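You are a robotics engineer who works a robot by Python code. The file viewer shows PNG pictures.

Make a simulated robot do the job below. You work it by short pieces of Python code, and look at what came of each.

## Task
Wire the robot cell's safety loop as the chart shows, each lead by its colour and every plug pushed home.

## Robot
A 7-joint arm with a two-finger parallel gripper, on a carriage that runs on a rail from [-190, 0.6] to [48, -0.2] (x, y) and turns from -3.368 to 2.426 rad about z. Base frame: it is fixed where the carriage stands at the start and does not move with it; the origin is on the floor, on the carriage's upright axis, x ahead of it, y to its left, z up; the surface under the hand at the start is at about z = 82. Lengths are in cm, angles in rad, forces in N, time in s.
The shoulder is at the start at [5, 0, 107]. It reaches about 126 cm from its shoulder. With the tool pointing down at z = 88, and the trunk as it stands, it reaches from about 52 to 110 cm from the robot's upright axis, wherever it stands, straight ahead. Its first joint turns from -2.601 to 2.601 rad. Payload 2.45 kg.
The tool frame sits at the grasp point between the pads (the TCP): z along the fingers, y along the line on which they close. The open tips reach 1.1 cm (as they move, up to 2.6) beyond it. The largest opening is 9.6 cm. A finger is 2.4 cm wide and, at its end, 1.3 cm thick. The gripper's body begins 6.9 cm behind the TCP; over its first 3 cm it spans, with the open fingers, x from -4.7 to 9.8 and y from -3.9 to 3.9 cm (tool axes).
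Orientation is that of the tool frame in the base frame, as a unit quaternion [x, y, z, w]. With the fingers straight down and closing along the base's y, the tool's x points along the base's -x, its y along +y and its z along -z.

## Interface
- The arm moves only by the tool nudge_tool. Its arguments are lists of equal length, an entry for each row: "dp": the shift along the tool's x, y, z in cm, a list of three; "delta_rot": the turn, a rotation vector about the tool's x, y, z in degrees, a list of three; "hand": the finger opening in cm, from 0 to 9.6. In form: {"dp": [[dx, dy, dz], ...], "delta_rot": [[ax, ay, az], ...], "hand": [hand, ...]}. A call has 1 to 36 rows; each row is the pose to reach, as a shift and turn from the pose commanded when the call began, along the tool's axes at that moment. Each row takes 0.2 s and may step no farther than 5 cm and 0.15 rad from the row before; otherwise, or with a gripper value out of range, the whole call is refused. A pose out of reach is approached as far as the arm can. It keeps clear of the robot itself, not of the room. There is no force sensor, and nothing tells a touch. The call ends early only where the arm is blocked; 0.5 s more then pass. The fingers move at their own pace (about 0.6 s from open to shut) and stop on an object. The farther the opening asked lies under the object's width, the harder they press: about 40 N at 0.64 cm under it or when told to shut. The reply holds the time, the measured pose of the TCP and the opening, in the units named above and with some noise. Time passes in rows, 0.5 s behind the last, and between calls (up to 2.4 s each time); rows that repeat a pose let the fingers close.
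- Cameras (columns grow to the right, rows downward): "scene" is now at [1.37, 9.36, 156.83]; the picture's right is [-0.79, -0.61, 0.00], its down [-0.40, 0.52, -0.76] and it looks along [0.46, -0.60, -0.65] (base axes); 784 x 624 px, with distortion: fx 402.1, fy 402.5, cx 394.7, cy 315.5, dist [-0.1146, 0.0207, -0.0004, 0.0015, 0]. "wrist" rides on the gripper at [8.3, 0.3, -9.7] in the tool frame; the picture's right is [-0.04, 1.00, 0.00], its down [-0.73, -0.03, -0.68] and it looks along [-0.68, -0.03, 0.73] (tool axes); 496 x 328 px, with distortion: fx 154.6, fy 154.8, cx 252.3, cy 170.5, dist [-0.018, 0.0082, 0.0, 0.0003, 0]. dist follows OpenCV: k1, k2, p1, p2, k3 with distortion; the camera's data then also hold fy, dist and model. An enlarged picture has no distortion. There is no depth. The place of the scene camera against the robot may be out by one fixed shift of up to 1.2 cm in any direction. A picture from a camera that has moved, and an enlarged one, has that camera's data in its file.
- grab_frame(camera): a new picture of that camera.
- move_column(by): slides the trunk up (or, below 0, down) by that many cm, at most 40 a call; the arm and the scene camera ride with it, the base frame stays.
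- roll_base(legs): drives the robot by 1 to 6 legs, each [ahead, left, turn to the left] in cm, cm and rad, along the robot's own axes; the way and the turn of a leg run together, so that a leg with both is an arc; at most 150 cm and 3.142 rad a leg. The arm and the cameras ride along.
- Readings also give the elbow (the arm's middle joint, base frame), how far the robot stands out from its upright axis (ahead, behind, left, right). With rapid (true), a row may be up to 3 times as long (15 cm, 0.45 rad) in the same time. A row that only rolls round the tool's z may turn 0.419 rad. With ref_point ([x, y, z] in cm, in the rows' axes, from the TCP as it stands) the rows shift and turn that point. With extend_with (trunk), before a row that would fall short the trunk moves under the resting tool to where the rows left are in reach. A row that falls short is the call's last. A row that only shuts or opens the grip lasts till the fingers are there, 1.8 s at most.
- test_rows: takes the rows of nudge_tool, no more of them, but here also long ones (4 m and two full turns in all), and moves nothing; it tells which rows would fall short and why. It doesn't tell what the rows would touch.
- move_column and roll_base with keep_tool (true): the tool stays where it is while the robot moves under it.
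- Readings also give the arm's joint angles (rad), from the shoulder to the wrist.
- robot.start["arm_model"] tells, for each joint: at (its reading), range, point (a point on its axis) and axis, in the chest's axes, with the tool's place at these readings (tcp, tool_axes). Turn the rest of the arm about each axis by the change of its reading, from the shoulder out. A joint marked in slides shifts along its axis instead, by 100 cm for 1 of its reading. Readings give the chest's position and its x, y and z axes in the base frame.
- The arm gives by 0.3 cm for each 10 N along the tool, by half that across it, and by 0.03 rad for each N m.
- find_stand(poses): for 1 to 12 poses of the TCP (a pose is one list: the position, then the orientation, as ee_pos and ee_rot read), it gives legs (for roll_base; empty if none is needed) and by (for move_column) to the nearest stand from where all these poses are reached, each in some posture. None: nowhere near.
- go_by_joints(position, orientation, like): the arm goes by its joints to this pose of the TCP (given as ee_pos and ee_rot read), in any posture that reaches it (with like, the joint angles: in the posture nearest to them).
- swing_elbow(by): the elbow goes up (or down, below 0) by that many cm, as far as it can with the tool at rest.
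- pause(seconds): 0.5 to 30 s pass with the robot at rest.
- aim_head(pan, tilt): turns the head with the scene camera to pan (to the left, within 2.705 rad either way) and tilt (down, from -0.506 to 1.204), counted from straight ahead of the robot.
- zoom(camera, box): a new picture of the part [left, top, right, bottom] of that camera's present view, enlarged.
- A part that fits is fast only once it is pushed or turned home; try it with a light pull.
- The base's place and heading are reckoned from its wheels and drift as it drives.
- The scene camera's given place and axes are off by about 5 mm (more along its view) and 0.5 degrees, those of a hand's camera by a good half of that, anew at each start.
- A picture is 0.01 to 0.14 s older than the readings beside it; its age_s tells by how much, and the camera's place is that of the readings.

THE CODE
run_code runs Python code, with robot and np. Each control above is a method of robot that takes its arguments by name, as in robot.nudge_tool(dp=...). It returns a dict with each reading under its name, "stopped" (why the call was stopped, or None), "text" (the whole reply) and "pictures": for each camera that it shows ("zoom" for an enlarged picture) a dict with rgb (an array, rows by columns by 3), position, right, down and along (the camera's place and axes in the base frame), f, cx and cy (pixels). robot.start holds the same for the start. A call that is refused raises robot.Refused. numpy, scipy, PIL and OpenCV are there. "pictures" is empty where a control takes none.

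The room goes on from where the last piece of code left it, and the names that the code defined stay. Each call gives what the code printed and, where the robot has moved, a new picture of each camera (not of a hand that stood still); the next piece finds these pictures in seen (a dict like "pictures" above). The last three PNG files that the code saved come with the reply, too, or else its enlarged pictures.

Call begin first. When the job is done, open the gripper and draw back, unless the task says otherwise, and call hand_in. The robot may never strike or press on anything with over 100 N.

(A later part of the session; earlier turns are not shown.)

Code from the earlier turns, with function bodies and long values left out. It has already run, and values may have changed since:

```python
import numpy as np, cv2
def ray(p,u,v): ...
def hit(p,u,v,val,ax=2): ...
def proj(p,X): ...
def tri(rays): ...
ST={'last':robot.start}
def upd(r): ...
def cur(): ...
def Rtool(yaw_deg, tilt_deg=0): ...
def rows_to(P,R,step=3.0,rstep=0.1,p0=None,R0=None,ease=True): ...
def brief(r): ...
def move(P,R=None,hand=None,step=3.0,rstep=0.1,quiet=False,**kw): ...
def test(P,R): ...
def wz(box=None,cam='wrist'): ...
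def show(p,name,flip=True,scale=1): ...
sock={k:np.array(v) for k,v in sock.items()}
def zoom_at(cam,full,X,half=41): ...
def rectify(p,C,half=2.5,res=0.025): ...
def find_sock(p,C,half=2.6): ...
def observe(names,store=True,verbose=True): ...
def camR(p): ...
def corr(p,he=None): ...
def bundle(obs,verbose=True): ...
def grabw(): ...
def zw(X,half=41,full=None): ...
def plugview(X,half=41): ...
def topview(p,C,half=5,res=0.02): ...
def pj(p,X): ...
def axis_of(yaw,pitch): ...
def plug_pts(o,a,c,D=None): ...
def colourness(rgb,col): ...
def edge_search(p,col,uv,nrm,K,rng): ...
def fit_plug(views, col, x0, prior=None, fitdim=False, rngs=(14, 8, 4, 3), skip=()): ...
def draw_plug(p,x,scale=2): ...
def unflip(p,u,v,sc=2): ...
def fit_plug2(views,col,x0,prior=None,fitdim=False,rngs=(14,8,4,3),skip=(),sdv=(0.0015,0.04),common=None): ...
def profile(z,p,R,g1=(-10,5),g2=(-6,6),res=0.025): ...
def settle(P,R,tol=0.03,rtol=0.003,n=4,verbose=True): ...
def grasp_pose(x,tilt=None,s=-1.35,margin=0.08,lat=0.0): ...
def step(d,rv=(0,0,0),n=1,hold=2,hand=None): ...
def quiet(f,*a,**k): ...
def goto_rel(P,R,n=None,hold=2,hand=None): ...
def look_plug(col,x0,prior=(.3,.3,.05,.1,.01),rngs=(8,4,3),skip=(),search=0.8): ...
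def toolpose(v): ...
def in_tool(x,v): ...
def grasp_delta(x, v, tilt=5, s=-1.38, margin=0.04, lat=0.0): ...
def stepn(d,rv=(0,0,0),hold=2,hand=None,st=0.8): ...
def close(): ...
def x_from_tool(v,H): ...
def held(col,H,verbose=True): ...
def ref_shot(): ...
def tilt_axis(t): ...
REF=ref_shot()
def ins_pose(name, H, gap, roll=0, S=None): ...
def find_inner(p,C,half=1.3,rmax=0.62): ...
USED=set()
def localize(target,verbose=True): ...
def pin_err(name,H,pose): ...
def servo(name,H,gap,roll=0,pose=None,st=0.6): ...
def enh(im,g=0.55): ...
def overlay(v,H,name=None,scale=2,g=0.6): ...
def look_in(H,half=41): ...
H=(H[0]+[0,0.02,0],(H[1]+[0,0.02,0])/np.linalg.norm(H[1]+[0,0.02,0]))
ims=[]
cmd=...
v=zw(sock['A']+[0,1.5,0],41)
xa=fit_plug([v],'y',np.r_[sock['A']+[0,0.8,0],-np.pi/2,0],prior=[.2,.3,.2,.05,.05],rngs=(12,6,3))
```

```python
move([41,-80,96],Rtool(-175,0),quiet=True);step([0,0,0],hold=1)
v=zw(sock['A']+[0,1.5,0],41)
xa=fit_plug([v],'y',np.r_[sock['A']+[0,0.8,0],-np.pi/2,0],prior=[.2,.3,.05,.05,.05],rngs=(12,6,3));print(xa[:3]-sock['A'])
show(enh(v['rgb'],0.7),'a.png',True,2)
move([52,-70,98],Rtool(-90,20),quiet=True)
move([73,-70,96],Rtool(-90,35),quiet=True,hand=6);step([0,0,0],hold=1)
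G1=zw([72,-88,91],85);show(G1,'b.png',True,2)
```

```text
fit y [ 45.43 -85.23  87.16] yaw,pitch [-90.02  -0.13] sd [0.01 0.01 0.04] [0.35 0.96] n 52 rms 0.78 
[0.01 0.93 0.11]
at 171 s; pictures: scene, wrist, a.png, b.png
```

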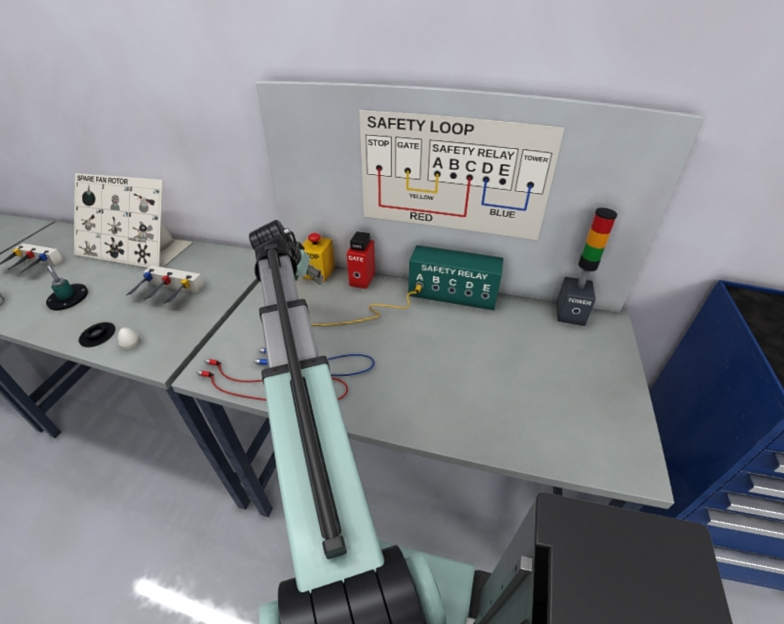

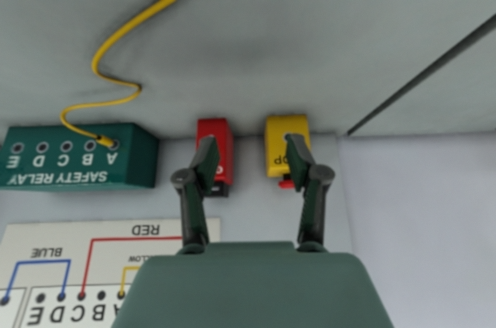

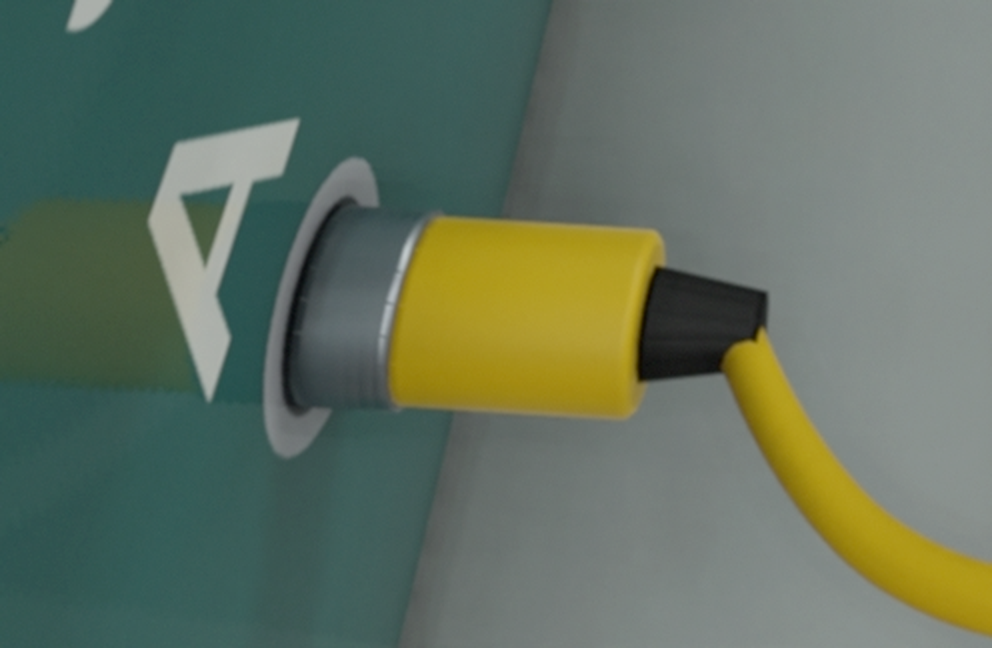

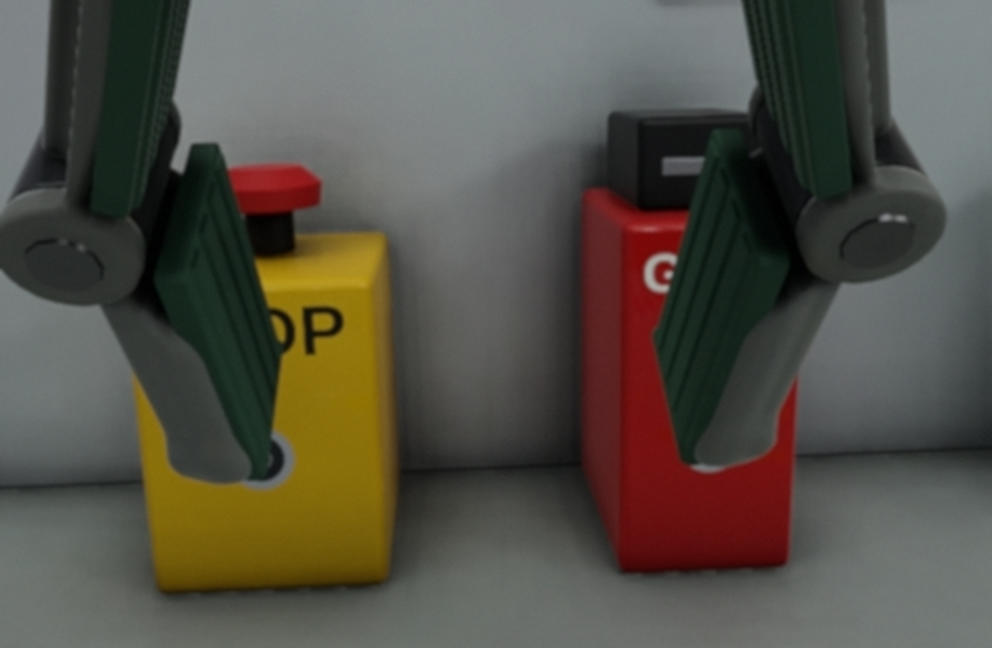

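```python
print(G1['position'])
for n,uv,ys in [('gate red top front',(650,228),[-86.2]),('gate black top front',(645,120),[-86.5,-88]),('gate black bottom front',(645,208),[-86.5,-87,-87.5,-88]),('stop top front',(330,287),[-86.2]),('button top',(275,166),[-89,-91]),('button right',(321,185),[-89,-90,-91]),('stem base',(272,255),[-88,-89,-90]),('stop back bottom',(400,470),[-93,-94,-95])]:
    print(n,[hit(G1,*unflip(G1,*uv),y,1) for y in ys])
move([35,-68,100],Rtool(-90,35),quiet=True,hand=9.6)
move([1,-70,101],Rtool(-90,35),quiet=True);step([0,0,0],hold=1)
T1=zw([0.7,-89,98],100);show(T1,'a.png',True,2);print(T1['position'])
move([18,-78,101],Rtool(-150,25),quiet=True);step([0,0,0],hold=1)
T2=zw([0.7,-89,98],100);show(T2,'b.png',True,2);print(T2['position'])
```

```text
[ 73.4  -58.57  99.29]
gate red top front [array([ 66.88, -86.2 ,  94.34])]
gate black top front [array([ 67.01, -86.5 ,  97.71]), array([ 66.67, -88.  ,  97.63])]
gate black bottom front [array([ 66.98, -86.5 ,  94.94]), array([ 66.86, -87.  ,  94.86]), array([ 66.75, -87.5 ,  94.78]), array([ 66.63, -88.  ,  94.71])]
stop top front [array([ 77.09, -86.2 ,  92.8 ])]
button top [array([ 79.06, -89.  ,  96.43]), array([ 79.43, -91.  ,  96.24])]
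button right [array([ 77.55, -89.  ,  95.73]), array([ 77.68, -90.  ,  95.61]), array([ 77.82, -91.  ,  95.5 ])]
stem base [array([ 79.2 , -88.  ,  93.55]), array([ 79.39, -89.  ,  93.36]), array([ 79.59, -90.  ,  93.16])]
stop back bottom [array([ 75.6 , -93.  ,  83.29]), array([ 75.66, -94.  ,  82.83]), array([ 75.73, -95.  ,  82.36])]
[  1.28 -58.18 104.35]
[ 27.78 -73.06 106.08]
at 180 s; pictures: scene, wrist, a.png, b.png
```

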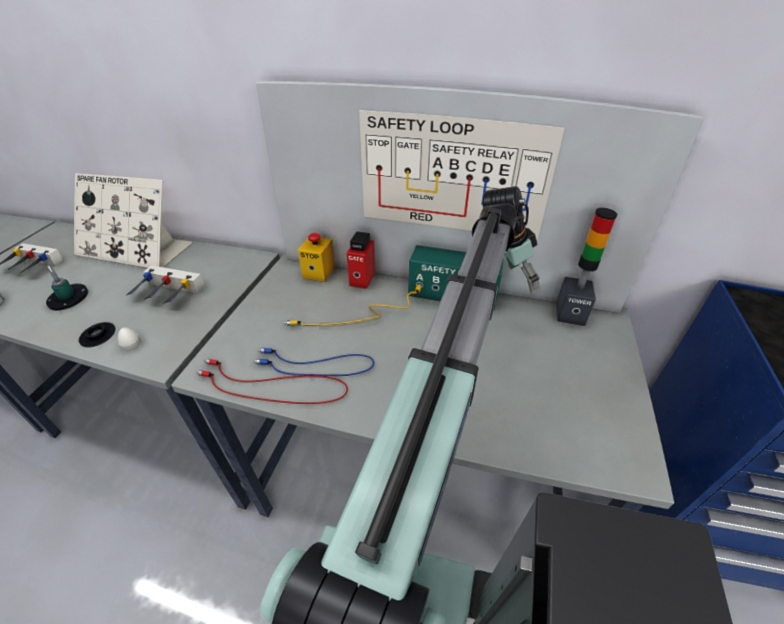

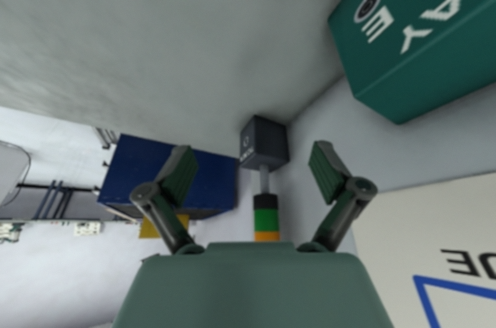

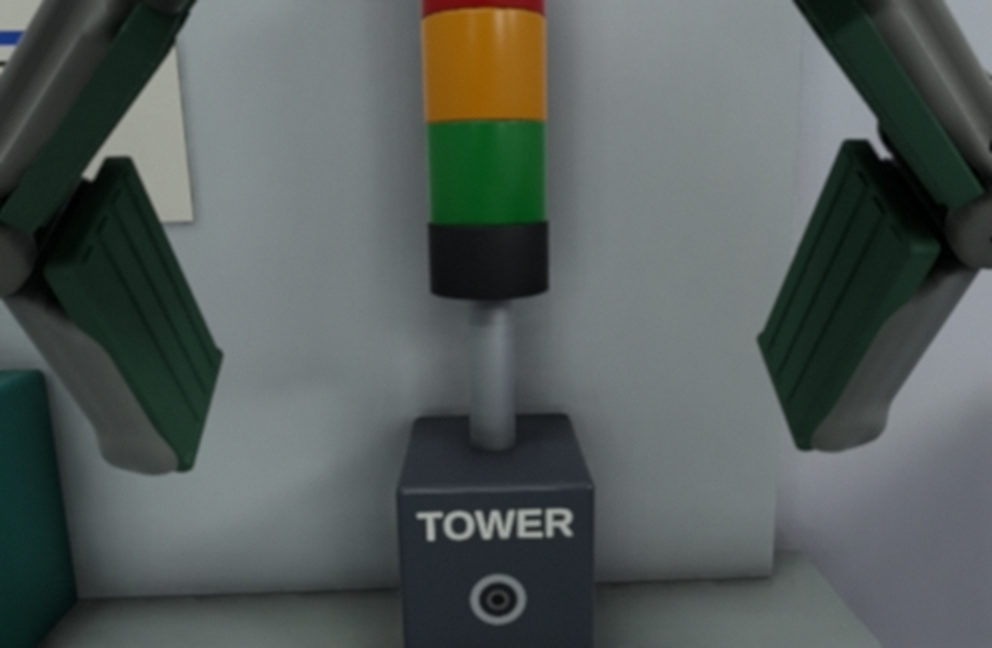

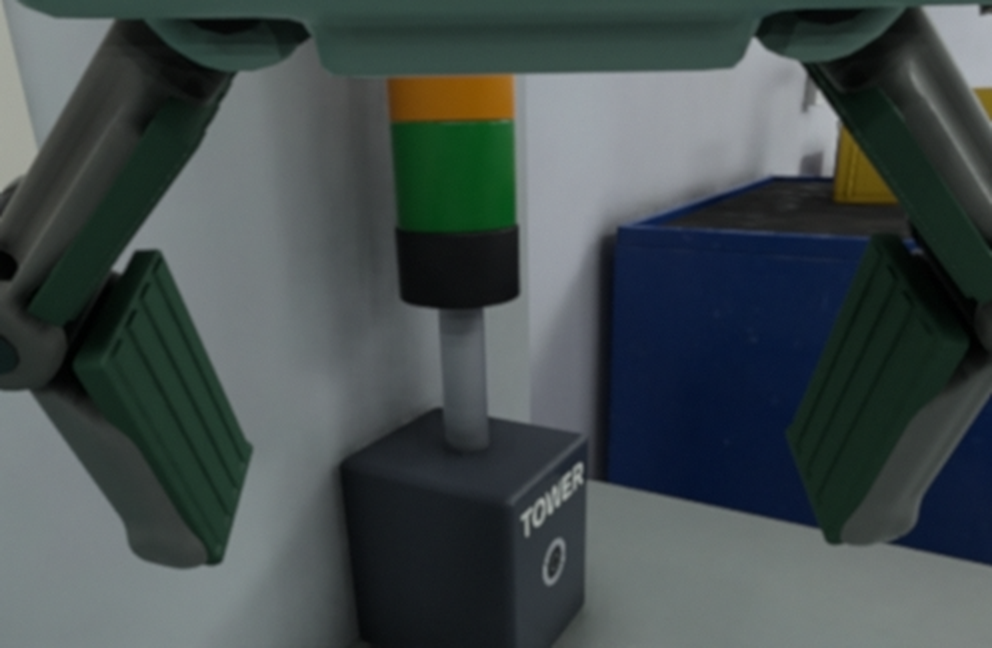

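```python
for n,a,b in[('lamp bottom centre',(489,290),(459,298)),('green/black',(488,222),(457,227)),('stem base',(493,443),(467,445))]:
    print(n,tri([ray(T1,*unflip(T1,*a)),ray(T2,*unflip(T2,*b))]))
print(hit(T1,*unflip(T1,429,225),-90.6,1),hit(T1,*unflip(T1,548,225),-90.6,1),hit(T1,*unflip(T1,495,489),-86.1,1))
def boxpts(x,y,z,st=0.4):
    g=[np.linspace(a,b,max(2,int((b-a)/st)+1)) for a,b in(x,y,z)];return np.stack(np.meshgrid(*g),-1).reshape(-1,3)
HAND=np.vstack([boxpts((-1.35,1.35),(-3.2,3.2),(-7,-1)),boxpts((-1.3,1.3),(-2.4,2.4),(-1,2.6)),boxpts((-2.7,2.7),(-3.9,3.9),(-13,-6.9)),boxpts((-4.75,-2.7),(-3.9,3.9),(-12,-7.5)),boxpts((-3.7,3.7),(-3.7,3.7),(-19,-13)),boxpts((-4.6,4.6),(-5.5,5.5),(-26.3,-17)),boxpts((6.5,10.7),(-1.5,2),(-13.5,-8.5))])
def dbox(P,lo,hi): return np.linalg.norm(np.maximum(0,np.maximum(np.array(lo)-P,P-np.array(hi))),axis=1)
def dcyl(P,c,r,z0,z1): return np.hypot(np.maximum(0,np.linalg.norm(P[:,:2]-c,axis=1)-r),np.maximum(0,np.maximum(z0-P[:,2],P[:,2]-z1)))
def clearance(P,R):
    X=P+R.apply(HAND)
    D={'stopbox':dbox(X,[75.6,-95,82],[84,-86.2,92.9]),'button':dcyl(X,[79.8,-90.6],2.1,92,96.5),'gate':dbox(X,[61.6,-95,82],[68,-86.2,94.5]),'gatetop':dbox(X,[62.4,-93,94],[67.2,-87.2,97.8]),'relay':dbox(X,[22.5,-95,82],[49,-86.1,93.5]),'towerbox':dbox(X,[-3.4,-95,82],[4.8,-86.05,91.6]),'lamp':dcyl(X,[0.7,-90.5],2.7,97.3,116),'stem':dcyl(X,[0.7,-90.5],1.1,91,98),'panel':X[:,1]+95,'table':X[:,2]-82.25}
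    D={k:round(float(v.min()),1) for k,v in D.items()};return {k:v for k,v in D.items() if v<3}
for n in('GATE','STOP','TOWER'):
    for t in(5,9,12):
        for roll in(0,30,45):
            Ht=(np.array([-1.39,0,1.94+0.035*(t-5)]),tilt_axis(t-0.7));print(n,t,roll,clearance(*ins_pose(n,Ht,-0.75,roll*(1 if n=='TOWER' else -1))))
```

```text
lamp bottom centre (array([  0.85, -90.65,  98.92]), [np.float64(0.01814425684206272), np.float64(0.018144256842046725)])
green/black (array([  0.82, -90.6 , 101.89]), [np.float64(0.0012023100943697486), np.float64(0.0012023100943638512)])
stem base (array([  0.81, -90.62,  91.94]), [np.float64(0.04766562101015679), np.float64(0.04766562101020407)])
[  3.34 -90.6  101.82] [ -1.75 -90.6  101.7 ] [  0.85 -86.1   91.69]
GATE 5 0 {'gate': 0.9, 'gatetop': 0.0}
GATE 5 30 {'gate': 0.9, 'gatetop': 0.0, 'table': 2.9}
GATE 5 45 {'gate': 0.9, 'gatetop': 1.6, 'relay': 2.9, 'table': 2.5}
GATE 9 0 {'gate': 0.9, 'gatetop': 0.0}
GATE 9 30 {'gate': 0.9, 'gatetop': 0.0, 'table': 2.9}
GATE 9 45 {'gate': 0.9, 'gatetop': 1.9, 'table': 2.5}
GATE 12 0 {'gate': 0.9, 'gatetop': 0.5}
GATE 12 30 {'gate': 0.9, 'gatetop': 0.5, 'table': 2.8}
GATE 12 45 {'gate': 0.9, 'gatetop': 2.1, 'table': 2.5}
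STOP 5 0 {'stopbox': 0.9, 'button': 0.6}
STOP 5 30 {'stopbox': 0.9, 'button': 1.3, 'gate': 2.6, 'gatetop': 2.0, 'table': 2.9}
STOP 5 45 {'stopbox': 0.9, 'button': 2.8, 'gate': 0.0, 'gatetop': 0.0, 'table': 2.6}
STOP 9 0 {'stopbox': 0.9, 'button': 1.4}
STOP 9 30 {'stopbox': 0.9, 'button': 2.0, 'gate': 2.6, 'gatetop': 2.1, 'table': 2.9}
STOP 9 45 {'stopbox': 0.9, 'gate': 0.0, 'gatetop': 0.5, 'table': 2.5}
STOP 12 0 {'stopbox': 0.9, 'button': 1.9}
STOP 12 30 {'stopbox': 0.9, 'button': 2.5, 'gate': 2.6, 'gatetop': 2.4, 'table': 2.9}
STOP 12 45 {'stopbox': 0.9, 'gate': 0.0, 'gatetop': 1.2, 'table': 2.5}
TOWER 5 0 {'towerbox': 0.9, 'lamp': 0.1, 'stem': 1.6}
TOWER 5 30 {'towerbox': 0.9, 'lamp': 0.4, 'stem': 2.0, 'table': 2.8}
TOWER 5 45 {'towerbox': 0.9, 'lamp': 2.3, 'table': 2.5}
TOWER 9 0 {'towerbox': 0.9, 'lamp': 0.7, 'stem': 2.3}
TOWER 9 30 {'towerbox': 0.9, 'lamp': 1.0, 'stem': 2.6, 'table': 2.8}
TOWER 9 45 {'towerbox': 0.9, 'lamp': 2.8, 'table': 2.4}
TOWER 12 0 {'towerbox': 0.9, 'lamp': 1.2, 'stem': 2.8}
TOWER 12 30 {'towerbox': 0.9, 'lamp': 1.6, 'table': 2.8}
TOWER 12 45 {'towerbox': 0.9, 'table': 2.4}
at 180 s; pictures: none, as the robot has not moved
```

```python
move([30,-68,102],Rtool(-90,10),quiet=True,hand=2.4)
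move([60,-64,98],Rtool(-20,5),quiet=True)
move([79,-62,91],Rtool(15,5),quiet=True);step([0,0,0],hold=1)
v=zw([76,-63,83],60);show(topview(v,[76,-63,83.0],6),'a.png',False,1.3)
```

```text
at 189 s; pictures: scene, wrist, a.png
```

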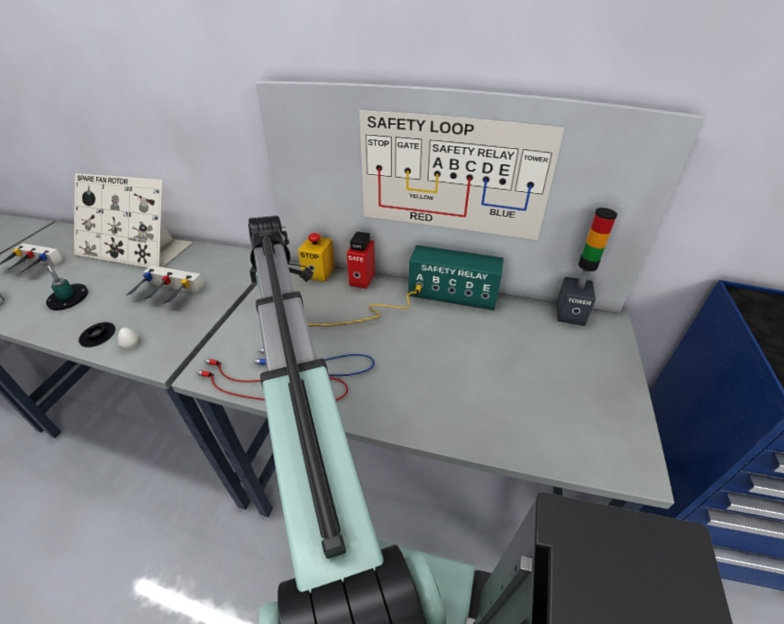

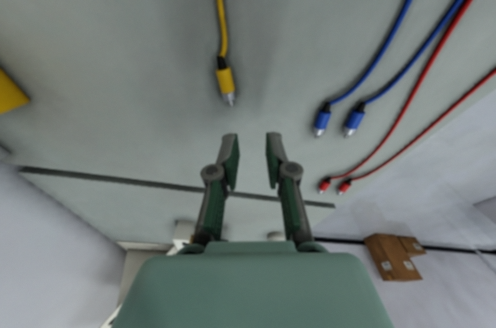

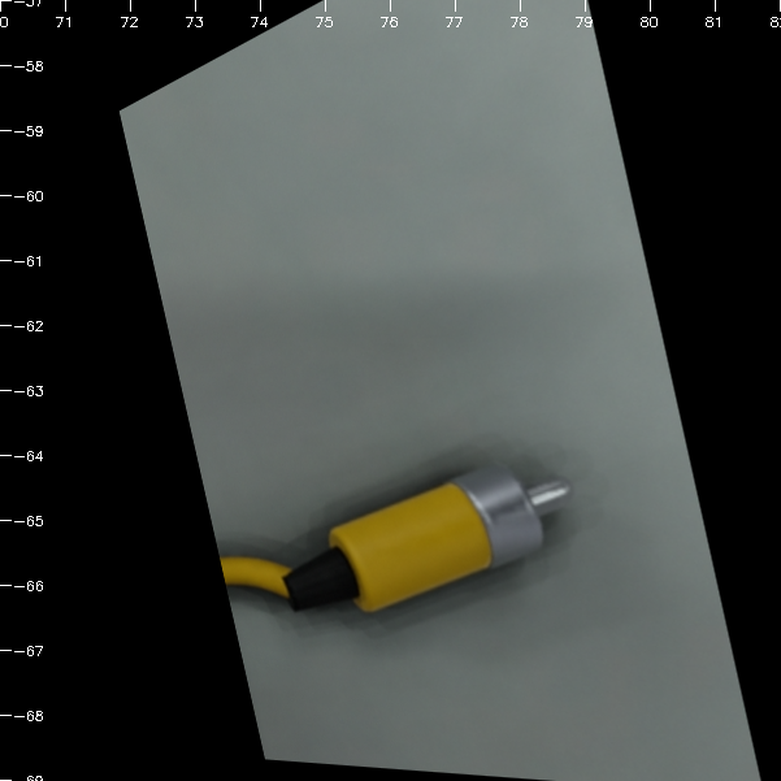

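```python
def approach(col,x0,tilt=6,lat=0.0,s=-1.35,hand=2.3):
    x,v=look_plug(col,np.array(x0,float),prior=(.3,.3,.06,.1,.02),search=0.5)
    d,rv=grasp_delta(x,v,tilt,s,lat=lat);stepn(d+[0,0,2.2],rv,hand=hand,st=1.2)
    x,v=look_plug(col,x,prior=(.3,.3,.08,.1,.02),search=0.4);a=draw_plug(v,x,1.5)
    d,rv=grasp_delta(x,v,tilt,s,lat=lat)
    stepn(d*[1,1,0]+[0,0,d[2]+1.5],rv,hold=1);stepn([0,0,-1.5],st=0.5)
    x,v=look_plug(col,x,prior=(.3,.3,.1,.1,.02),search=0.5);print(in_tool(x,v));brief(ST['last'])
    show(np.hstack([draw_plug(v,x,1.5),a]),'a.png');return x,v
x,v=approach('y',[77.2,-65.15,82.98,np.radians(22),0.01])
```

```text
fit y [ 77.19 -65.08  82.95] yaw,pitch [21.24  0.37] sd [0.01 0.01 0.03] [0.29 0.69] n 51 rms 0.29 
fit y [ 77.18 -65.14  83.  ] yaw,pitch [21.14 -1.06] sd [0.03 0.01 0.03] [0.24 0.84] n 49 rms 0.41 
fit y [ 77.23 -65.16  82.95] yaw,pitch [21.09 -1.17] sd [0.03 0.01 0.02] [0.21 0.65] n 53 rms 0.42 
(array([-1.46, -0.14,  2.09]), array([-0.99, -0.  ,  0.12]))
t 192.0 pos [75.73, -65.62, 84.96] rot [-0.186, 0.981, 0.006, 0.052] w 2.34 q [1.033, 1.564, 0.152, 0.155, 0.099, -1.543, -1.41] stopped None
at 192 s; pictures: scene, wrist, a.png
```

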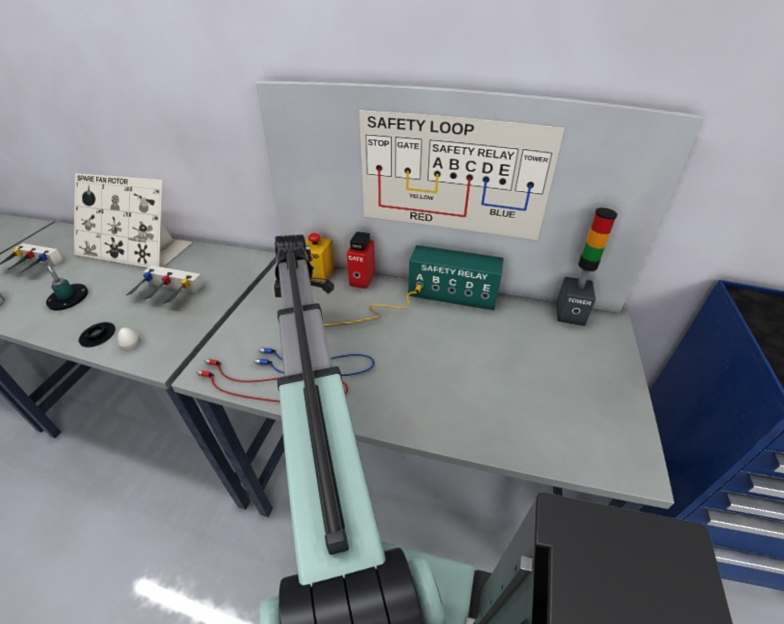

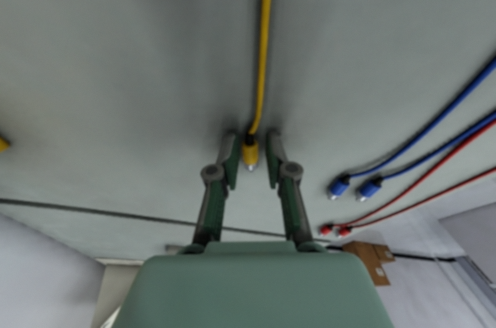

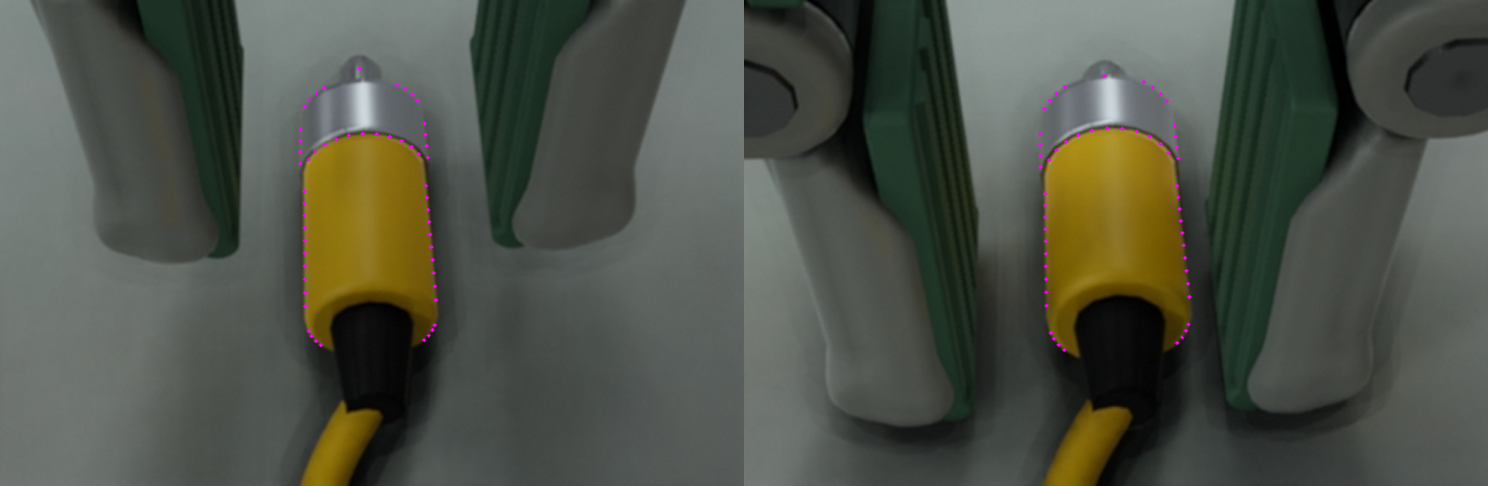

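```python
def grab(col,x,v,tilt=6,s=-1.35):
    global REF
    d,rv=grasp_delta(x,v,tilt,s);print('adjust',d,rv);d[2]=max(d[2],-0.2);stepn(d,rv if np.linalg.norm(rv)>0.7 else rv*0,hold=2)
    x[4]=0.003;x,v=look_plug(col,x,prior=(.3,.3,.15,.1,.002),search=0.3);H=in_tool(x,v);pre=ref_shot();print('pre',H)
    close();stepn([0,0,4],st=1.0)
    H=(H[0]*[1,0,1],H[1]*[1,0,1]/np.linalg.norm(H[1]*[1,0,1]))
    REF=ref_shot();x0=x_from_tool(REF,H)
    H2=in_tool(fit_plug([REF],col,x0,prior=[.1,.1,.02,.1,.003],rngs=(8,4,3),skip=('br',)),REF);print('held',H2)
    H=(np.array([H[0][0],H2[0][1],H[0][2]]),np.array([H[1][0],H2[1][1],H[1][2]]))
    show(np.hstack([overlay(REF,H)[:,250:750],cv2.resize(enh(pre['rgb'],0.6),None,fx=2,fy=2,interpolation=cv2.INTER_CUBIC)[:,250:750]]),'a.png')
    return H
H=grab('y',x,v);print(H)
```

```text
adjust [ 0.11 -0.12 -0.06] [ 0.31 -0.17 -0.12]
fit y [ 77.3  -65.07  83.11] yaw,pitch [21.24  0.15] sd [0.02 0.01 0.02] [0.21 0.11] n 52 rms 0.43 
pre (array([-1.52,  0.03,  2.  ]), array([-1. , -0. ,  0.1]))
width 1.41
fit y [ 77.25 -65.36  87.03] yaw,pitch [24.7   0.01] sd [0.03 0.01 0.02] [0.46 0.17] n 15 rms 0.68 
held (array([-1.45, -0.05,  2.  ]), array([-0.99,  0.06,  0.1 ]))
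(array([-1.52, -0.05,  2.  ]), array([-1.  ,  0.06,  0.1 ]))
at 197 s; pictures: scene, wrist, a.png
```

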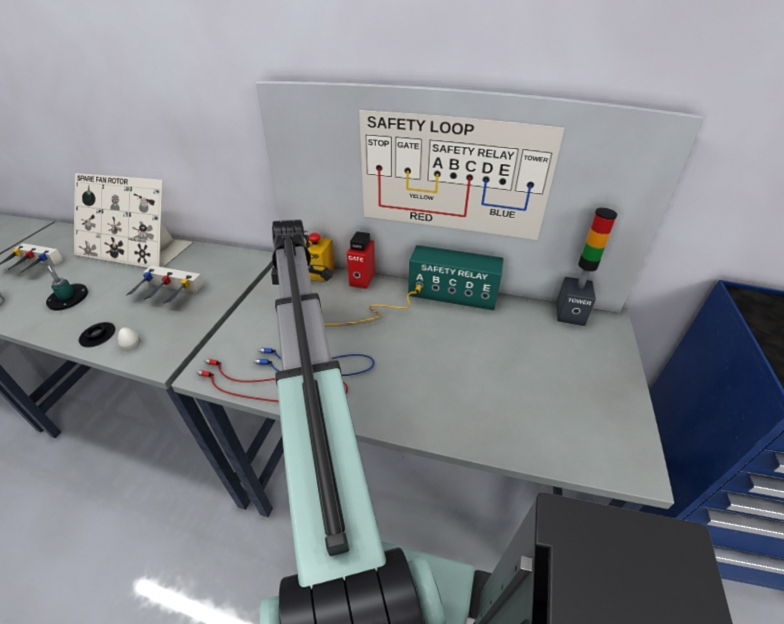

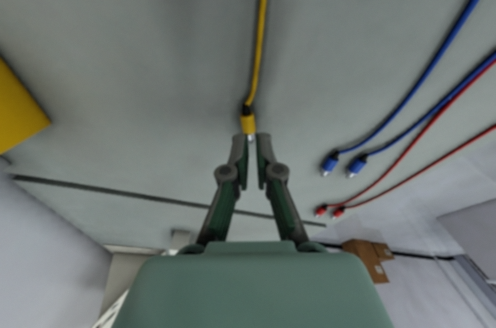

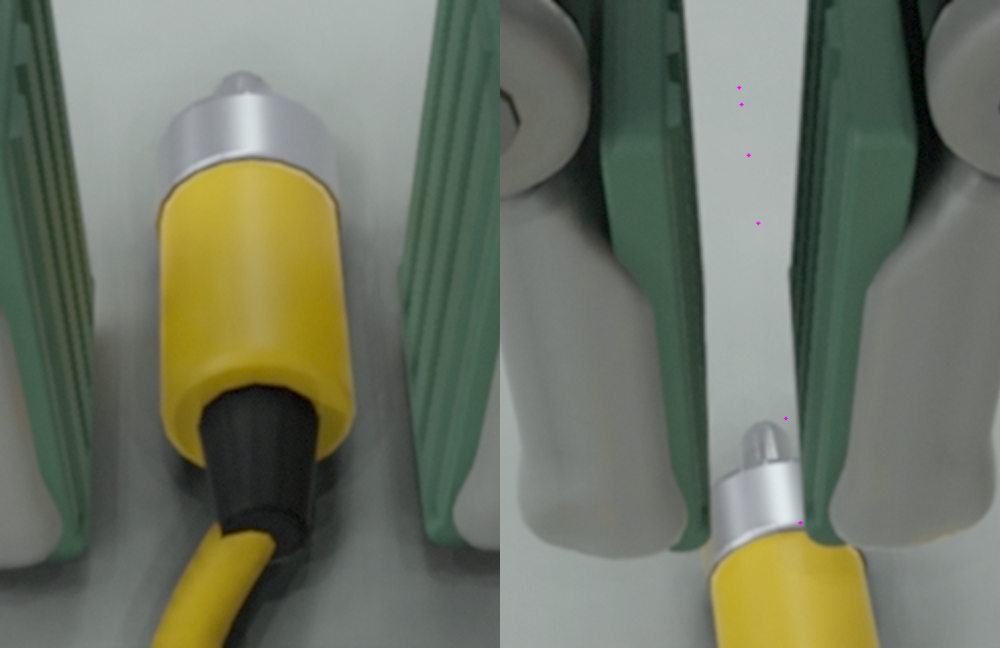

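```python
brief(ST['last'])
step([0,0,0],hold=3,hand=2.3)
x,v=approach('y',[77.25,-65.1,82.98,np.radians(21),0.0],tilt=3)
for i in range(6):
    r=step([0,0,-0.12],hold=2);x[4]=0.003;x,v=quiet(look_plug,'y',x,prior=(.3,.3,.3,.1,.002),search=0.2);print(r['ee_pos'],r['width'],r['joint angles'],x[:3],in_tool(x,v)[0])
show(enh(draw_plug(v,x),0.7),'a.png')
```

```text
t 196.8 pos [75.72, -65.64, 88.81] rot [-0.185, 0.981, 0.006, 0.052] w 0.65 q [1.033, 1.614, 0.154, 0.157, 0.098, -1.592, -1.407] stopped None
fit y [ 76.84 -65.8   83.06] yaw,pitch [25.96 -1.2 ] sd [0.02 0.01 0.03] [0.28 0.88] n 50 rms 0.42 
fit y [ 76.86 -65.69  83.03] yaw,pitch [25.95 -2.07] sd [0.02 0.01 0.03] [0.24 0.82] n 50 rms 0.34 
fit y [ 76.77 -65.62  83.  ] yaw,pitch [26.02 -2.33] sd [0.02 0.01 0.02] [0.2  0.67] n 53 rms 0.40 
(array([-1.25, -0.04,  1.85]), array([-1. , -0. ,  0.1]))
t 202.5 pos [75.59, -66.22, 84.76] rot [-0.225, 0.974, 0.007, 0.029] w 2.24 q [1.026, 1.564, 0.157, 0.161, 0.058, -1.559, -1.485] stopped None
[75.5, -66.16, 84.8] 2.24 [1.026, 1.562, 0.157, 0.161, 0.056, -1.559, -1.485] [ 76.83 -65.66  82.91] [-1.31 -0.04  1.78]
[75.5, -66.16, 84.8] 2.24 [1.026, 1.562, 0.157, 0.161, 0.056, -1.557, -1.485] [ 76.82 -65.66  82.92] [-1.31 -0.04  1.77]
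[75.5, -66.16, 84.8] 2.24 [1.026, 1.562, 0.157, 0.161, 0.058, -1.557, -1.485] [ 76.82 -65.66  82.92] [-1.31 -0.04  1.77]
[75.5, -66.15, 84.79] 2.24 [1.026, 1.562, 0.157, 0.161, 0.056, -1.557, -1.485] [ 76.82 -65.66  82.92] [-1.31 -0.04  1.77]
[75.5, -66.15, 84.79] 2.24 [1.026, 1.56, 0.157, 0.161, 0.054, -1.557, -1.484] [ 76.82 -65.66  82.92] [-1.31 -0.04  1.76]
[75.5, -66.15, 84.78] 2.28 [1.026, 1.56, 0.157, 0.161, 0.054, -1.555, -1.484] [ 76.83 -65.61  82.95] [-1.31 -0.04  1.76]
at 207 s; pictures: scene, wrist, a.png
```

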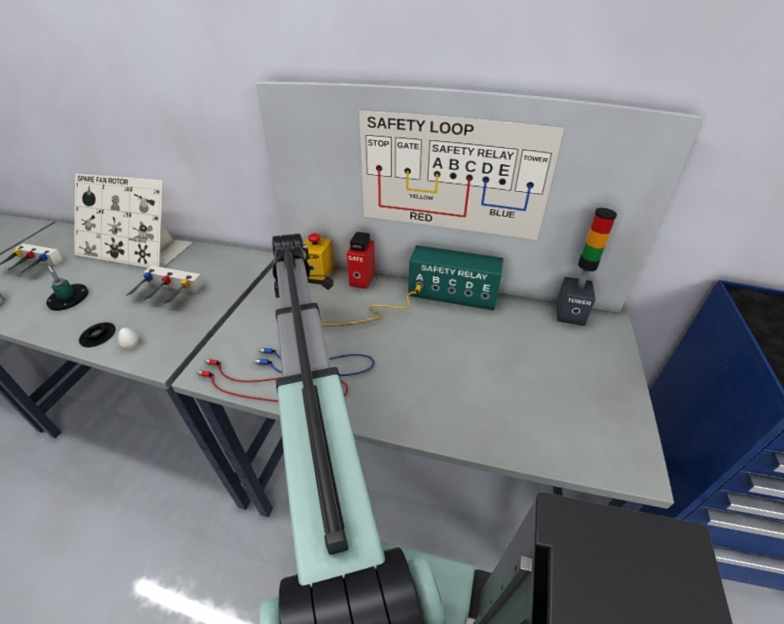

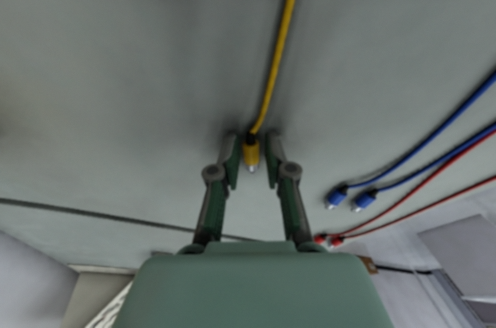

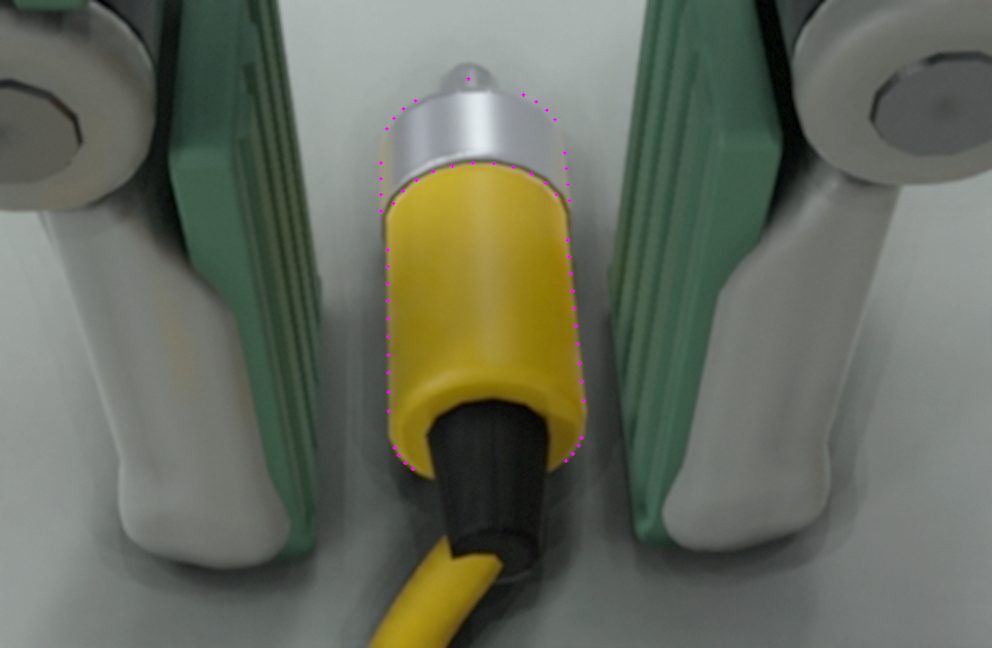

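```python
TIP=2.36
stepn([0,0,1.0],st=0.5)
x[4]=-0.01;x,v=look_plug('y',x,prior=(.3,.3,.15,.1,.01),search=0.3)
d,rv=grasp_delta(x,v,0.5,-1.25,margin=0.0);print(d,rv)
stepn(d*[1,1,0],rv,hold=0);stepn([0,0,d[2]],hold=3)
x,v=look_plug('y',x,prior=(.3,.3,.15,.1,.01),search=0.3);print(in_tool(x,v))
def crop(p): return enh(p['rgb'],0.65)[:,140:356]
ims=[crop(ref_shot())]
for h in(1.7,1.3,0.9,0.5):
    r=step([0,0,0],hold=2,hand=h);print(h,r['width'],r['ee_pos']);ims.append(crop(ref_shot()))
r=step([0,0,0],hold=5);print(r['width']);ims.append(crop(ref_shot()))
show(np.hstack(ims[::-1]),'a.png',True,1.3)
```

```text
fit y [ 76.83 -65.54  82.86] yaw,pitch [25.98 -1.06] sd [0.02 0.01 0.02] [0.21 0.5 ] n 53 rms 0.43 
[ 0.17  0.04 -0.47] [-1.27  2.33  0.06]
fit y [ 76.9  -65.64  83.13] yaw,pitch [25.95 -1.19] sd [0.02 0.01 0.02] [0.21 0.51] n 50 rms 0.40 
(array([-1.29, -0.02,  1.66]), array([-1.  ,  0.  ,  0.03]))
1.7 1.66 [75.62, -66.16, 84.72]
1.3 1.34 [75.62, -66.15, 84.72]
0.9 1.34 [75.62, -66.16, 84.72]
0.5 1.34 [75.62, -66.15, 84.72]
1.34
at 214 s; pictures: scene, wrist, a.png
```

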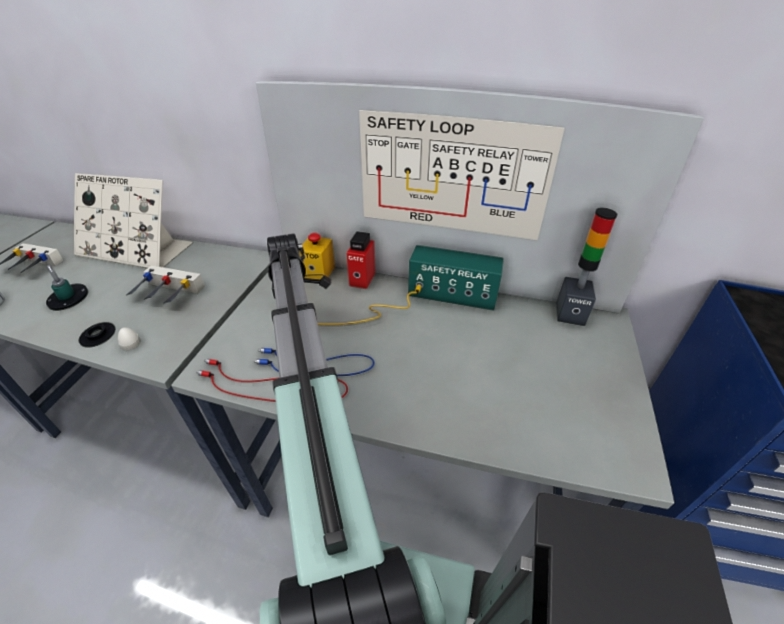

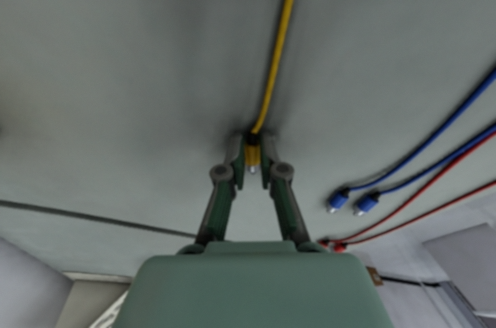

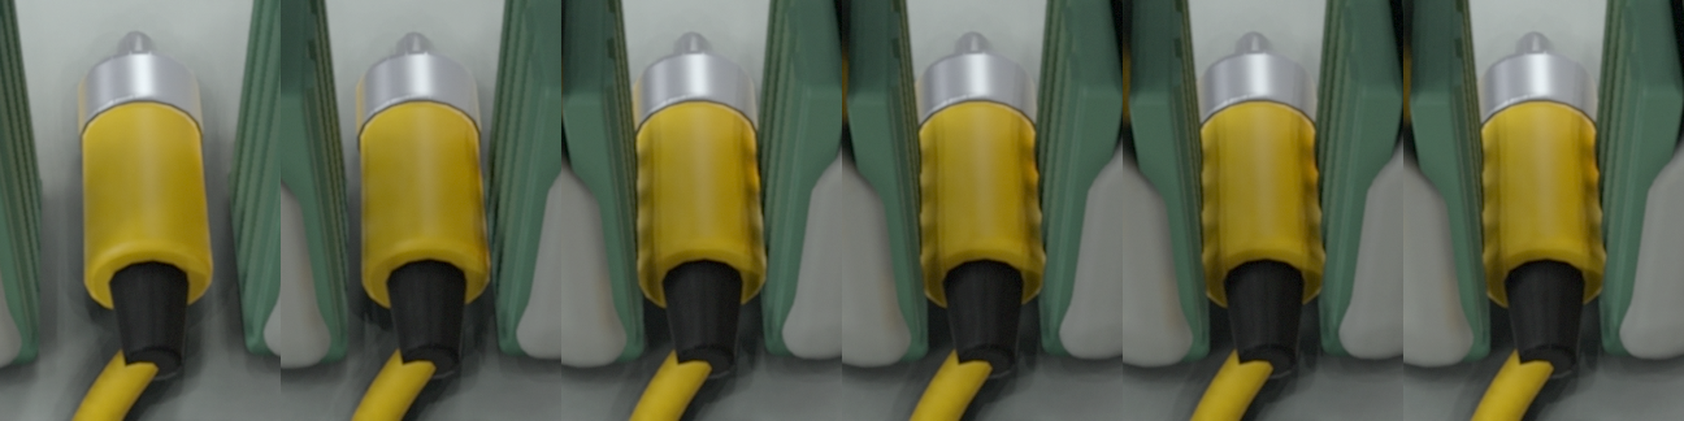

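```python
H=in_tool(x,v);H=(H[0]*[1,0,1]+[0,0.04,0],tilt_axis(1.3));print(H)
ims=[crop(ref_shot())]
for dz in(0.4,0.6,1,2):
    r=stepn([0,0,dz],hold=2,st=0.4);print(r['width'],r['ee_pos']);ims.append(crop(ref_shot()))
r=upd(robot.pause(seconds=2));print(r['width']);ims.append(crop(ref_shot()))
show(np.hstack(ims[::-1]),'a.png',True,1.3)
REF=ref_shot();show(overlay(REF,H),'b.png')
```

```text
(array([-1.29,  0.04,  1.66]), array([-1.  ,  0.  ,  0.02]))
1.34 [75.68, -66.12, 85.05]
1.34 [75.77, -66.14, 85.58]
1.34 [75.7, -66.21, 86.57]
1.34 [75.71, -66.15, 88.6]
1.34
at 220 s; pictures: scene, wrist, a.png, b.png
```

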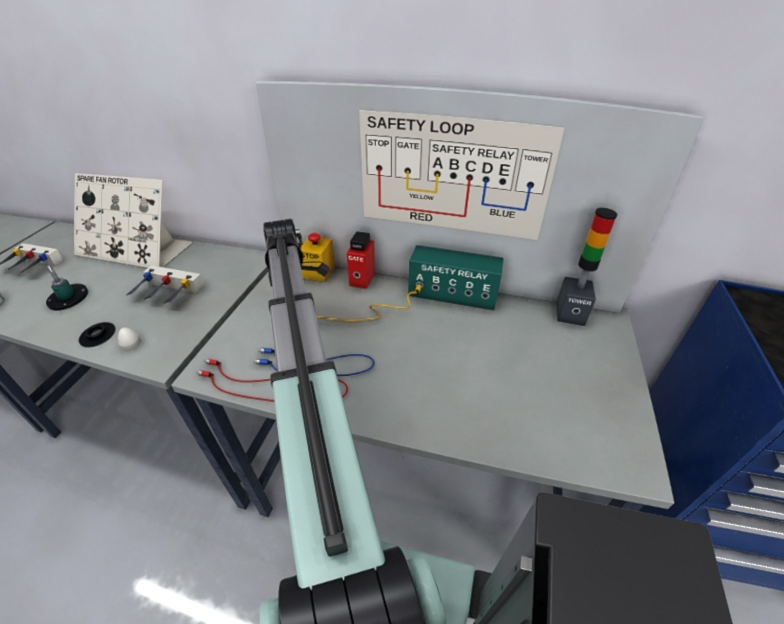

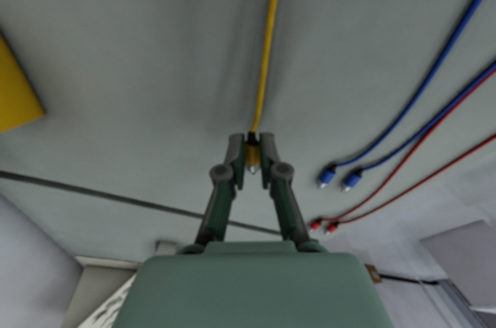

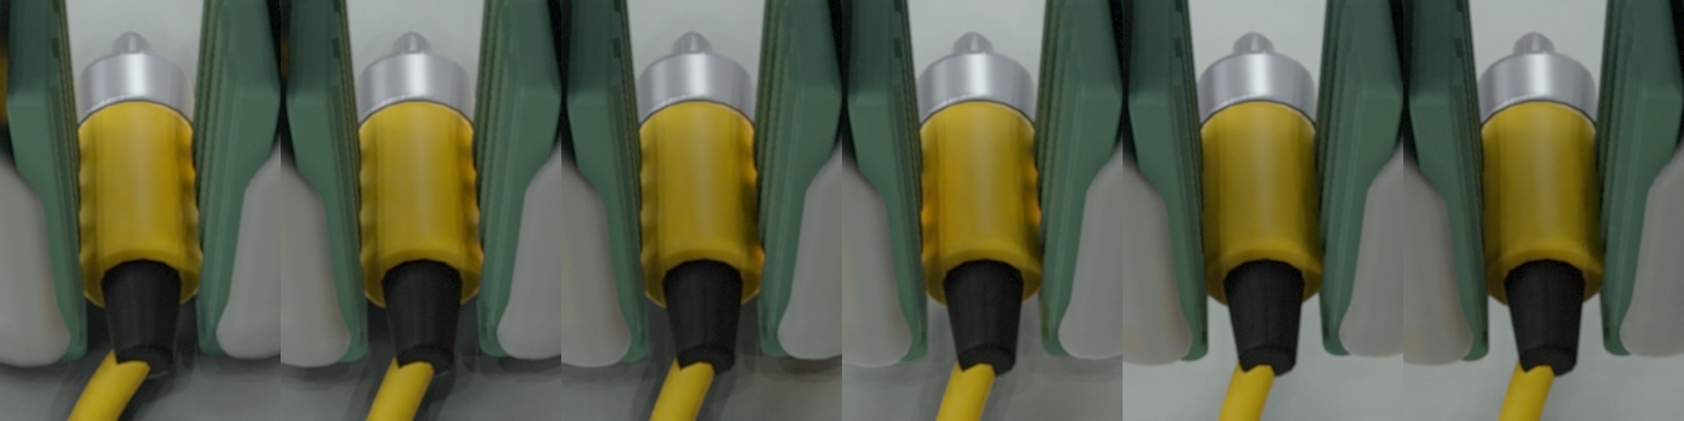

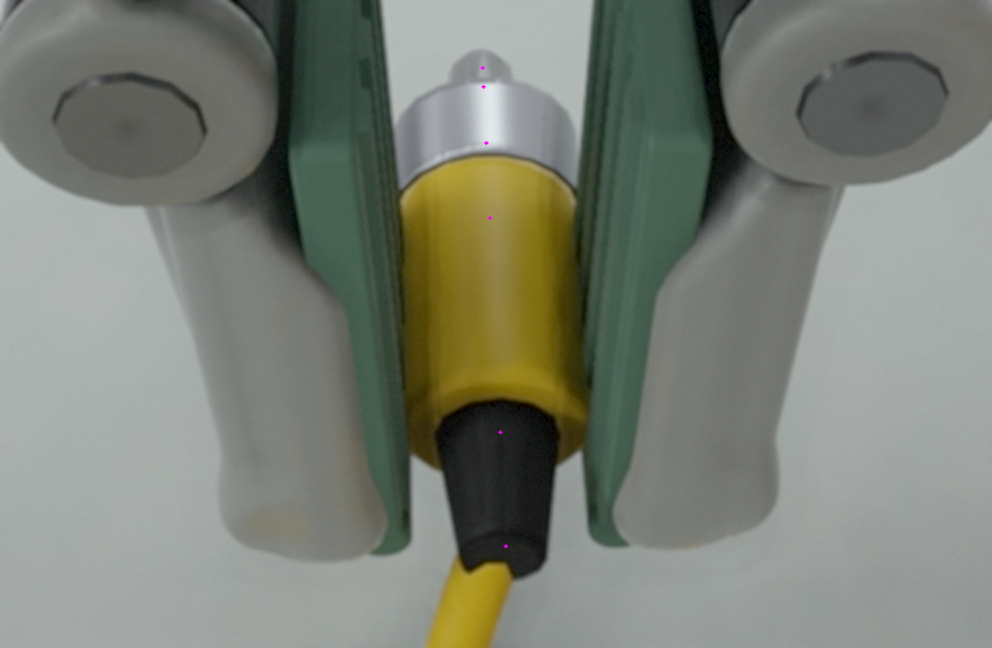

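```python
H=(H[0]+[0,0.02,0],H[1])
for roll in(-45,-50,-55,-60,-65): print(roll,clearance(*ins_pose('GATE',H,-0.75,roll)))
move([70,-72,91],Rtool(-50,2),step=1.5,rstep=0.08,quiet=True)
P,R=ins_pose('GATE',H,7,0);move(P+[0,0,2],R,step=1.5,rstep=0.08,quiet=True)
ROLL=-55
test(*ins_pose('GATE',H,-1.8,ROLL))
P,R=ins_pose('GATE',H,6,ROLL);move(P+[0,0,1],R,step=1.5,rstep=0.07,quiet=True)
P,R=ins_pose('GATE',H,4,ROLL);move(P,R,step=1.0);step([0,0,0],hold=1)
pose=localize('GATE');pin_err('GATE',H,pose)
v=ref_shot();show(np.hstack([REF['rgb'],v['rgb']]),'a.png',True,1.5)
```

```text
-45 {'gate': 0.9, 'gatetop': 1.2, 'relay': 2.9, 'table': 2.4}
-50 {'gate': 0.9, 'gatetop': 1.8, 'relay': 1.3, 'table': 2.3}
-55 {'gate': 0.9, 'gatetop': 2.3, 'relay': 0.0, 'table': 2.3}
-60 {'gate': 0.9, 'gatetop': 2.6, 'relay': 0.0, 'table': 2.2}
-65 {'gate': 0.9, 'gatetop': 2.9, 'relay': 0.0, 'table': 2.2}
every row is in reach
t 230.9 pos [63.43, -79.2, 87.78] rot [0.632, 0.624, 0.321, 0.33] w 1.34 q [1.426, 1.487, 0.168, 0.171, 0.962, -1.388, 0.017] stopped None
  seen [('STOP', 0.97), ('GATE', 0.96)] corr [ 0.07 -0.01  0.01] [-0.    0.06  0.  ] cost 0.8
  pin dx 0.15 gap 4.09 dz -0.15  axis yaw 0.1 pitch -0.3
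at 231 s; pictures: scene, wrist, a.png
```

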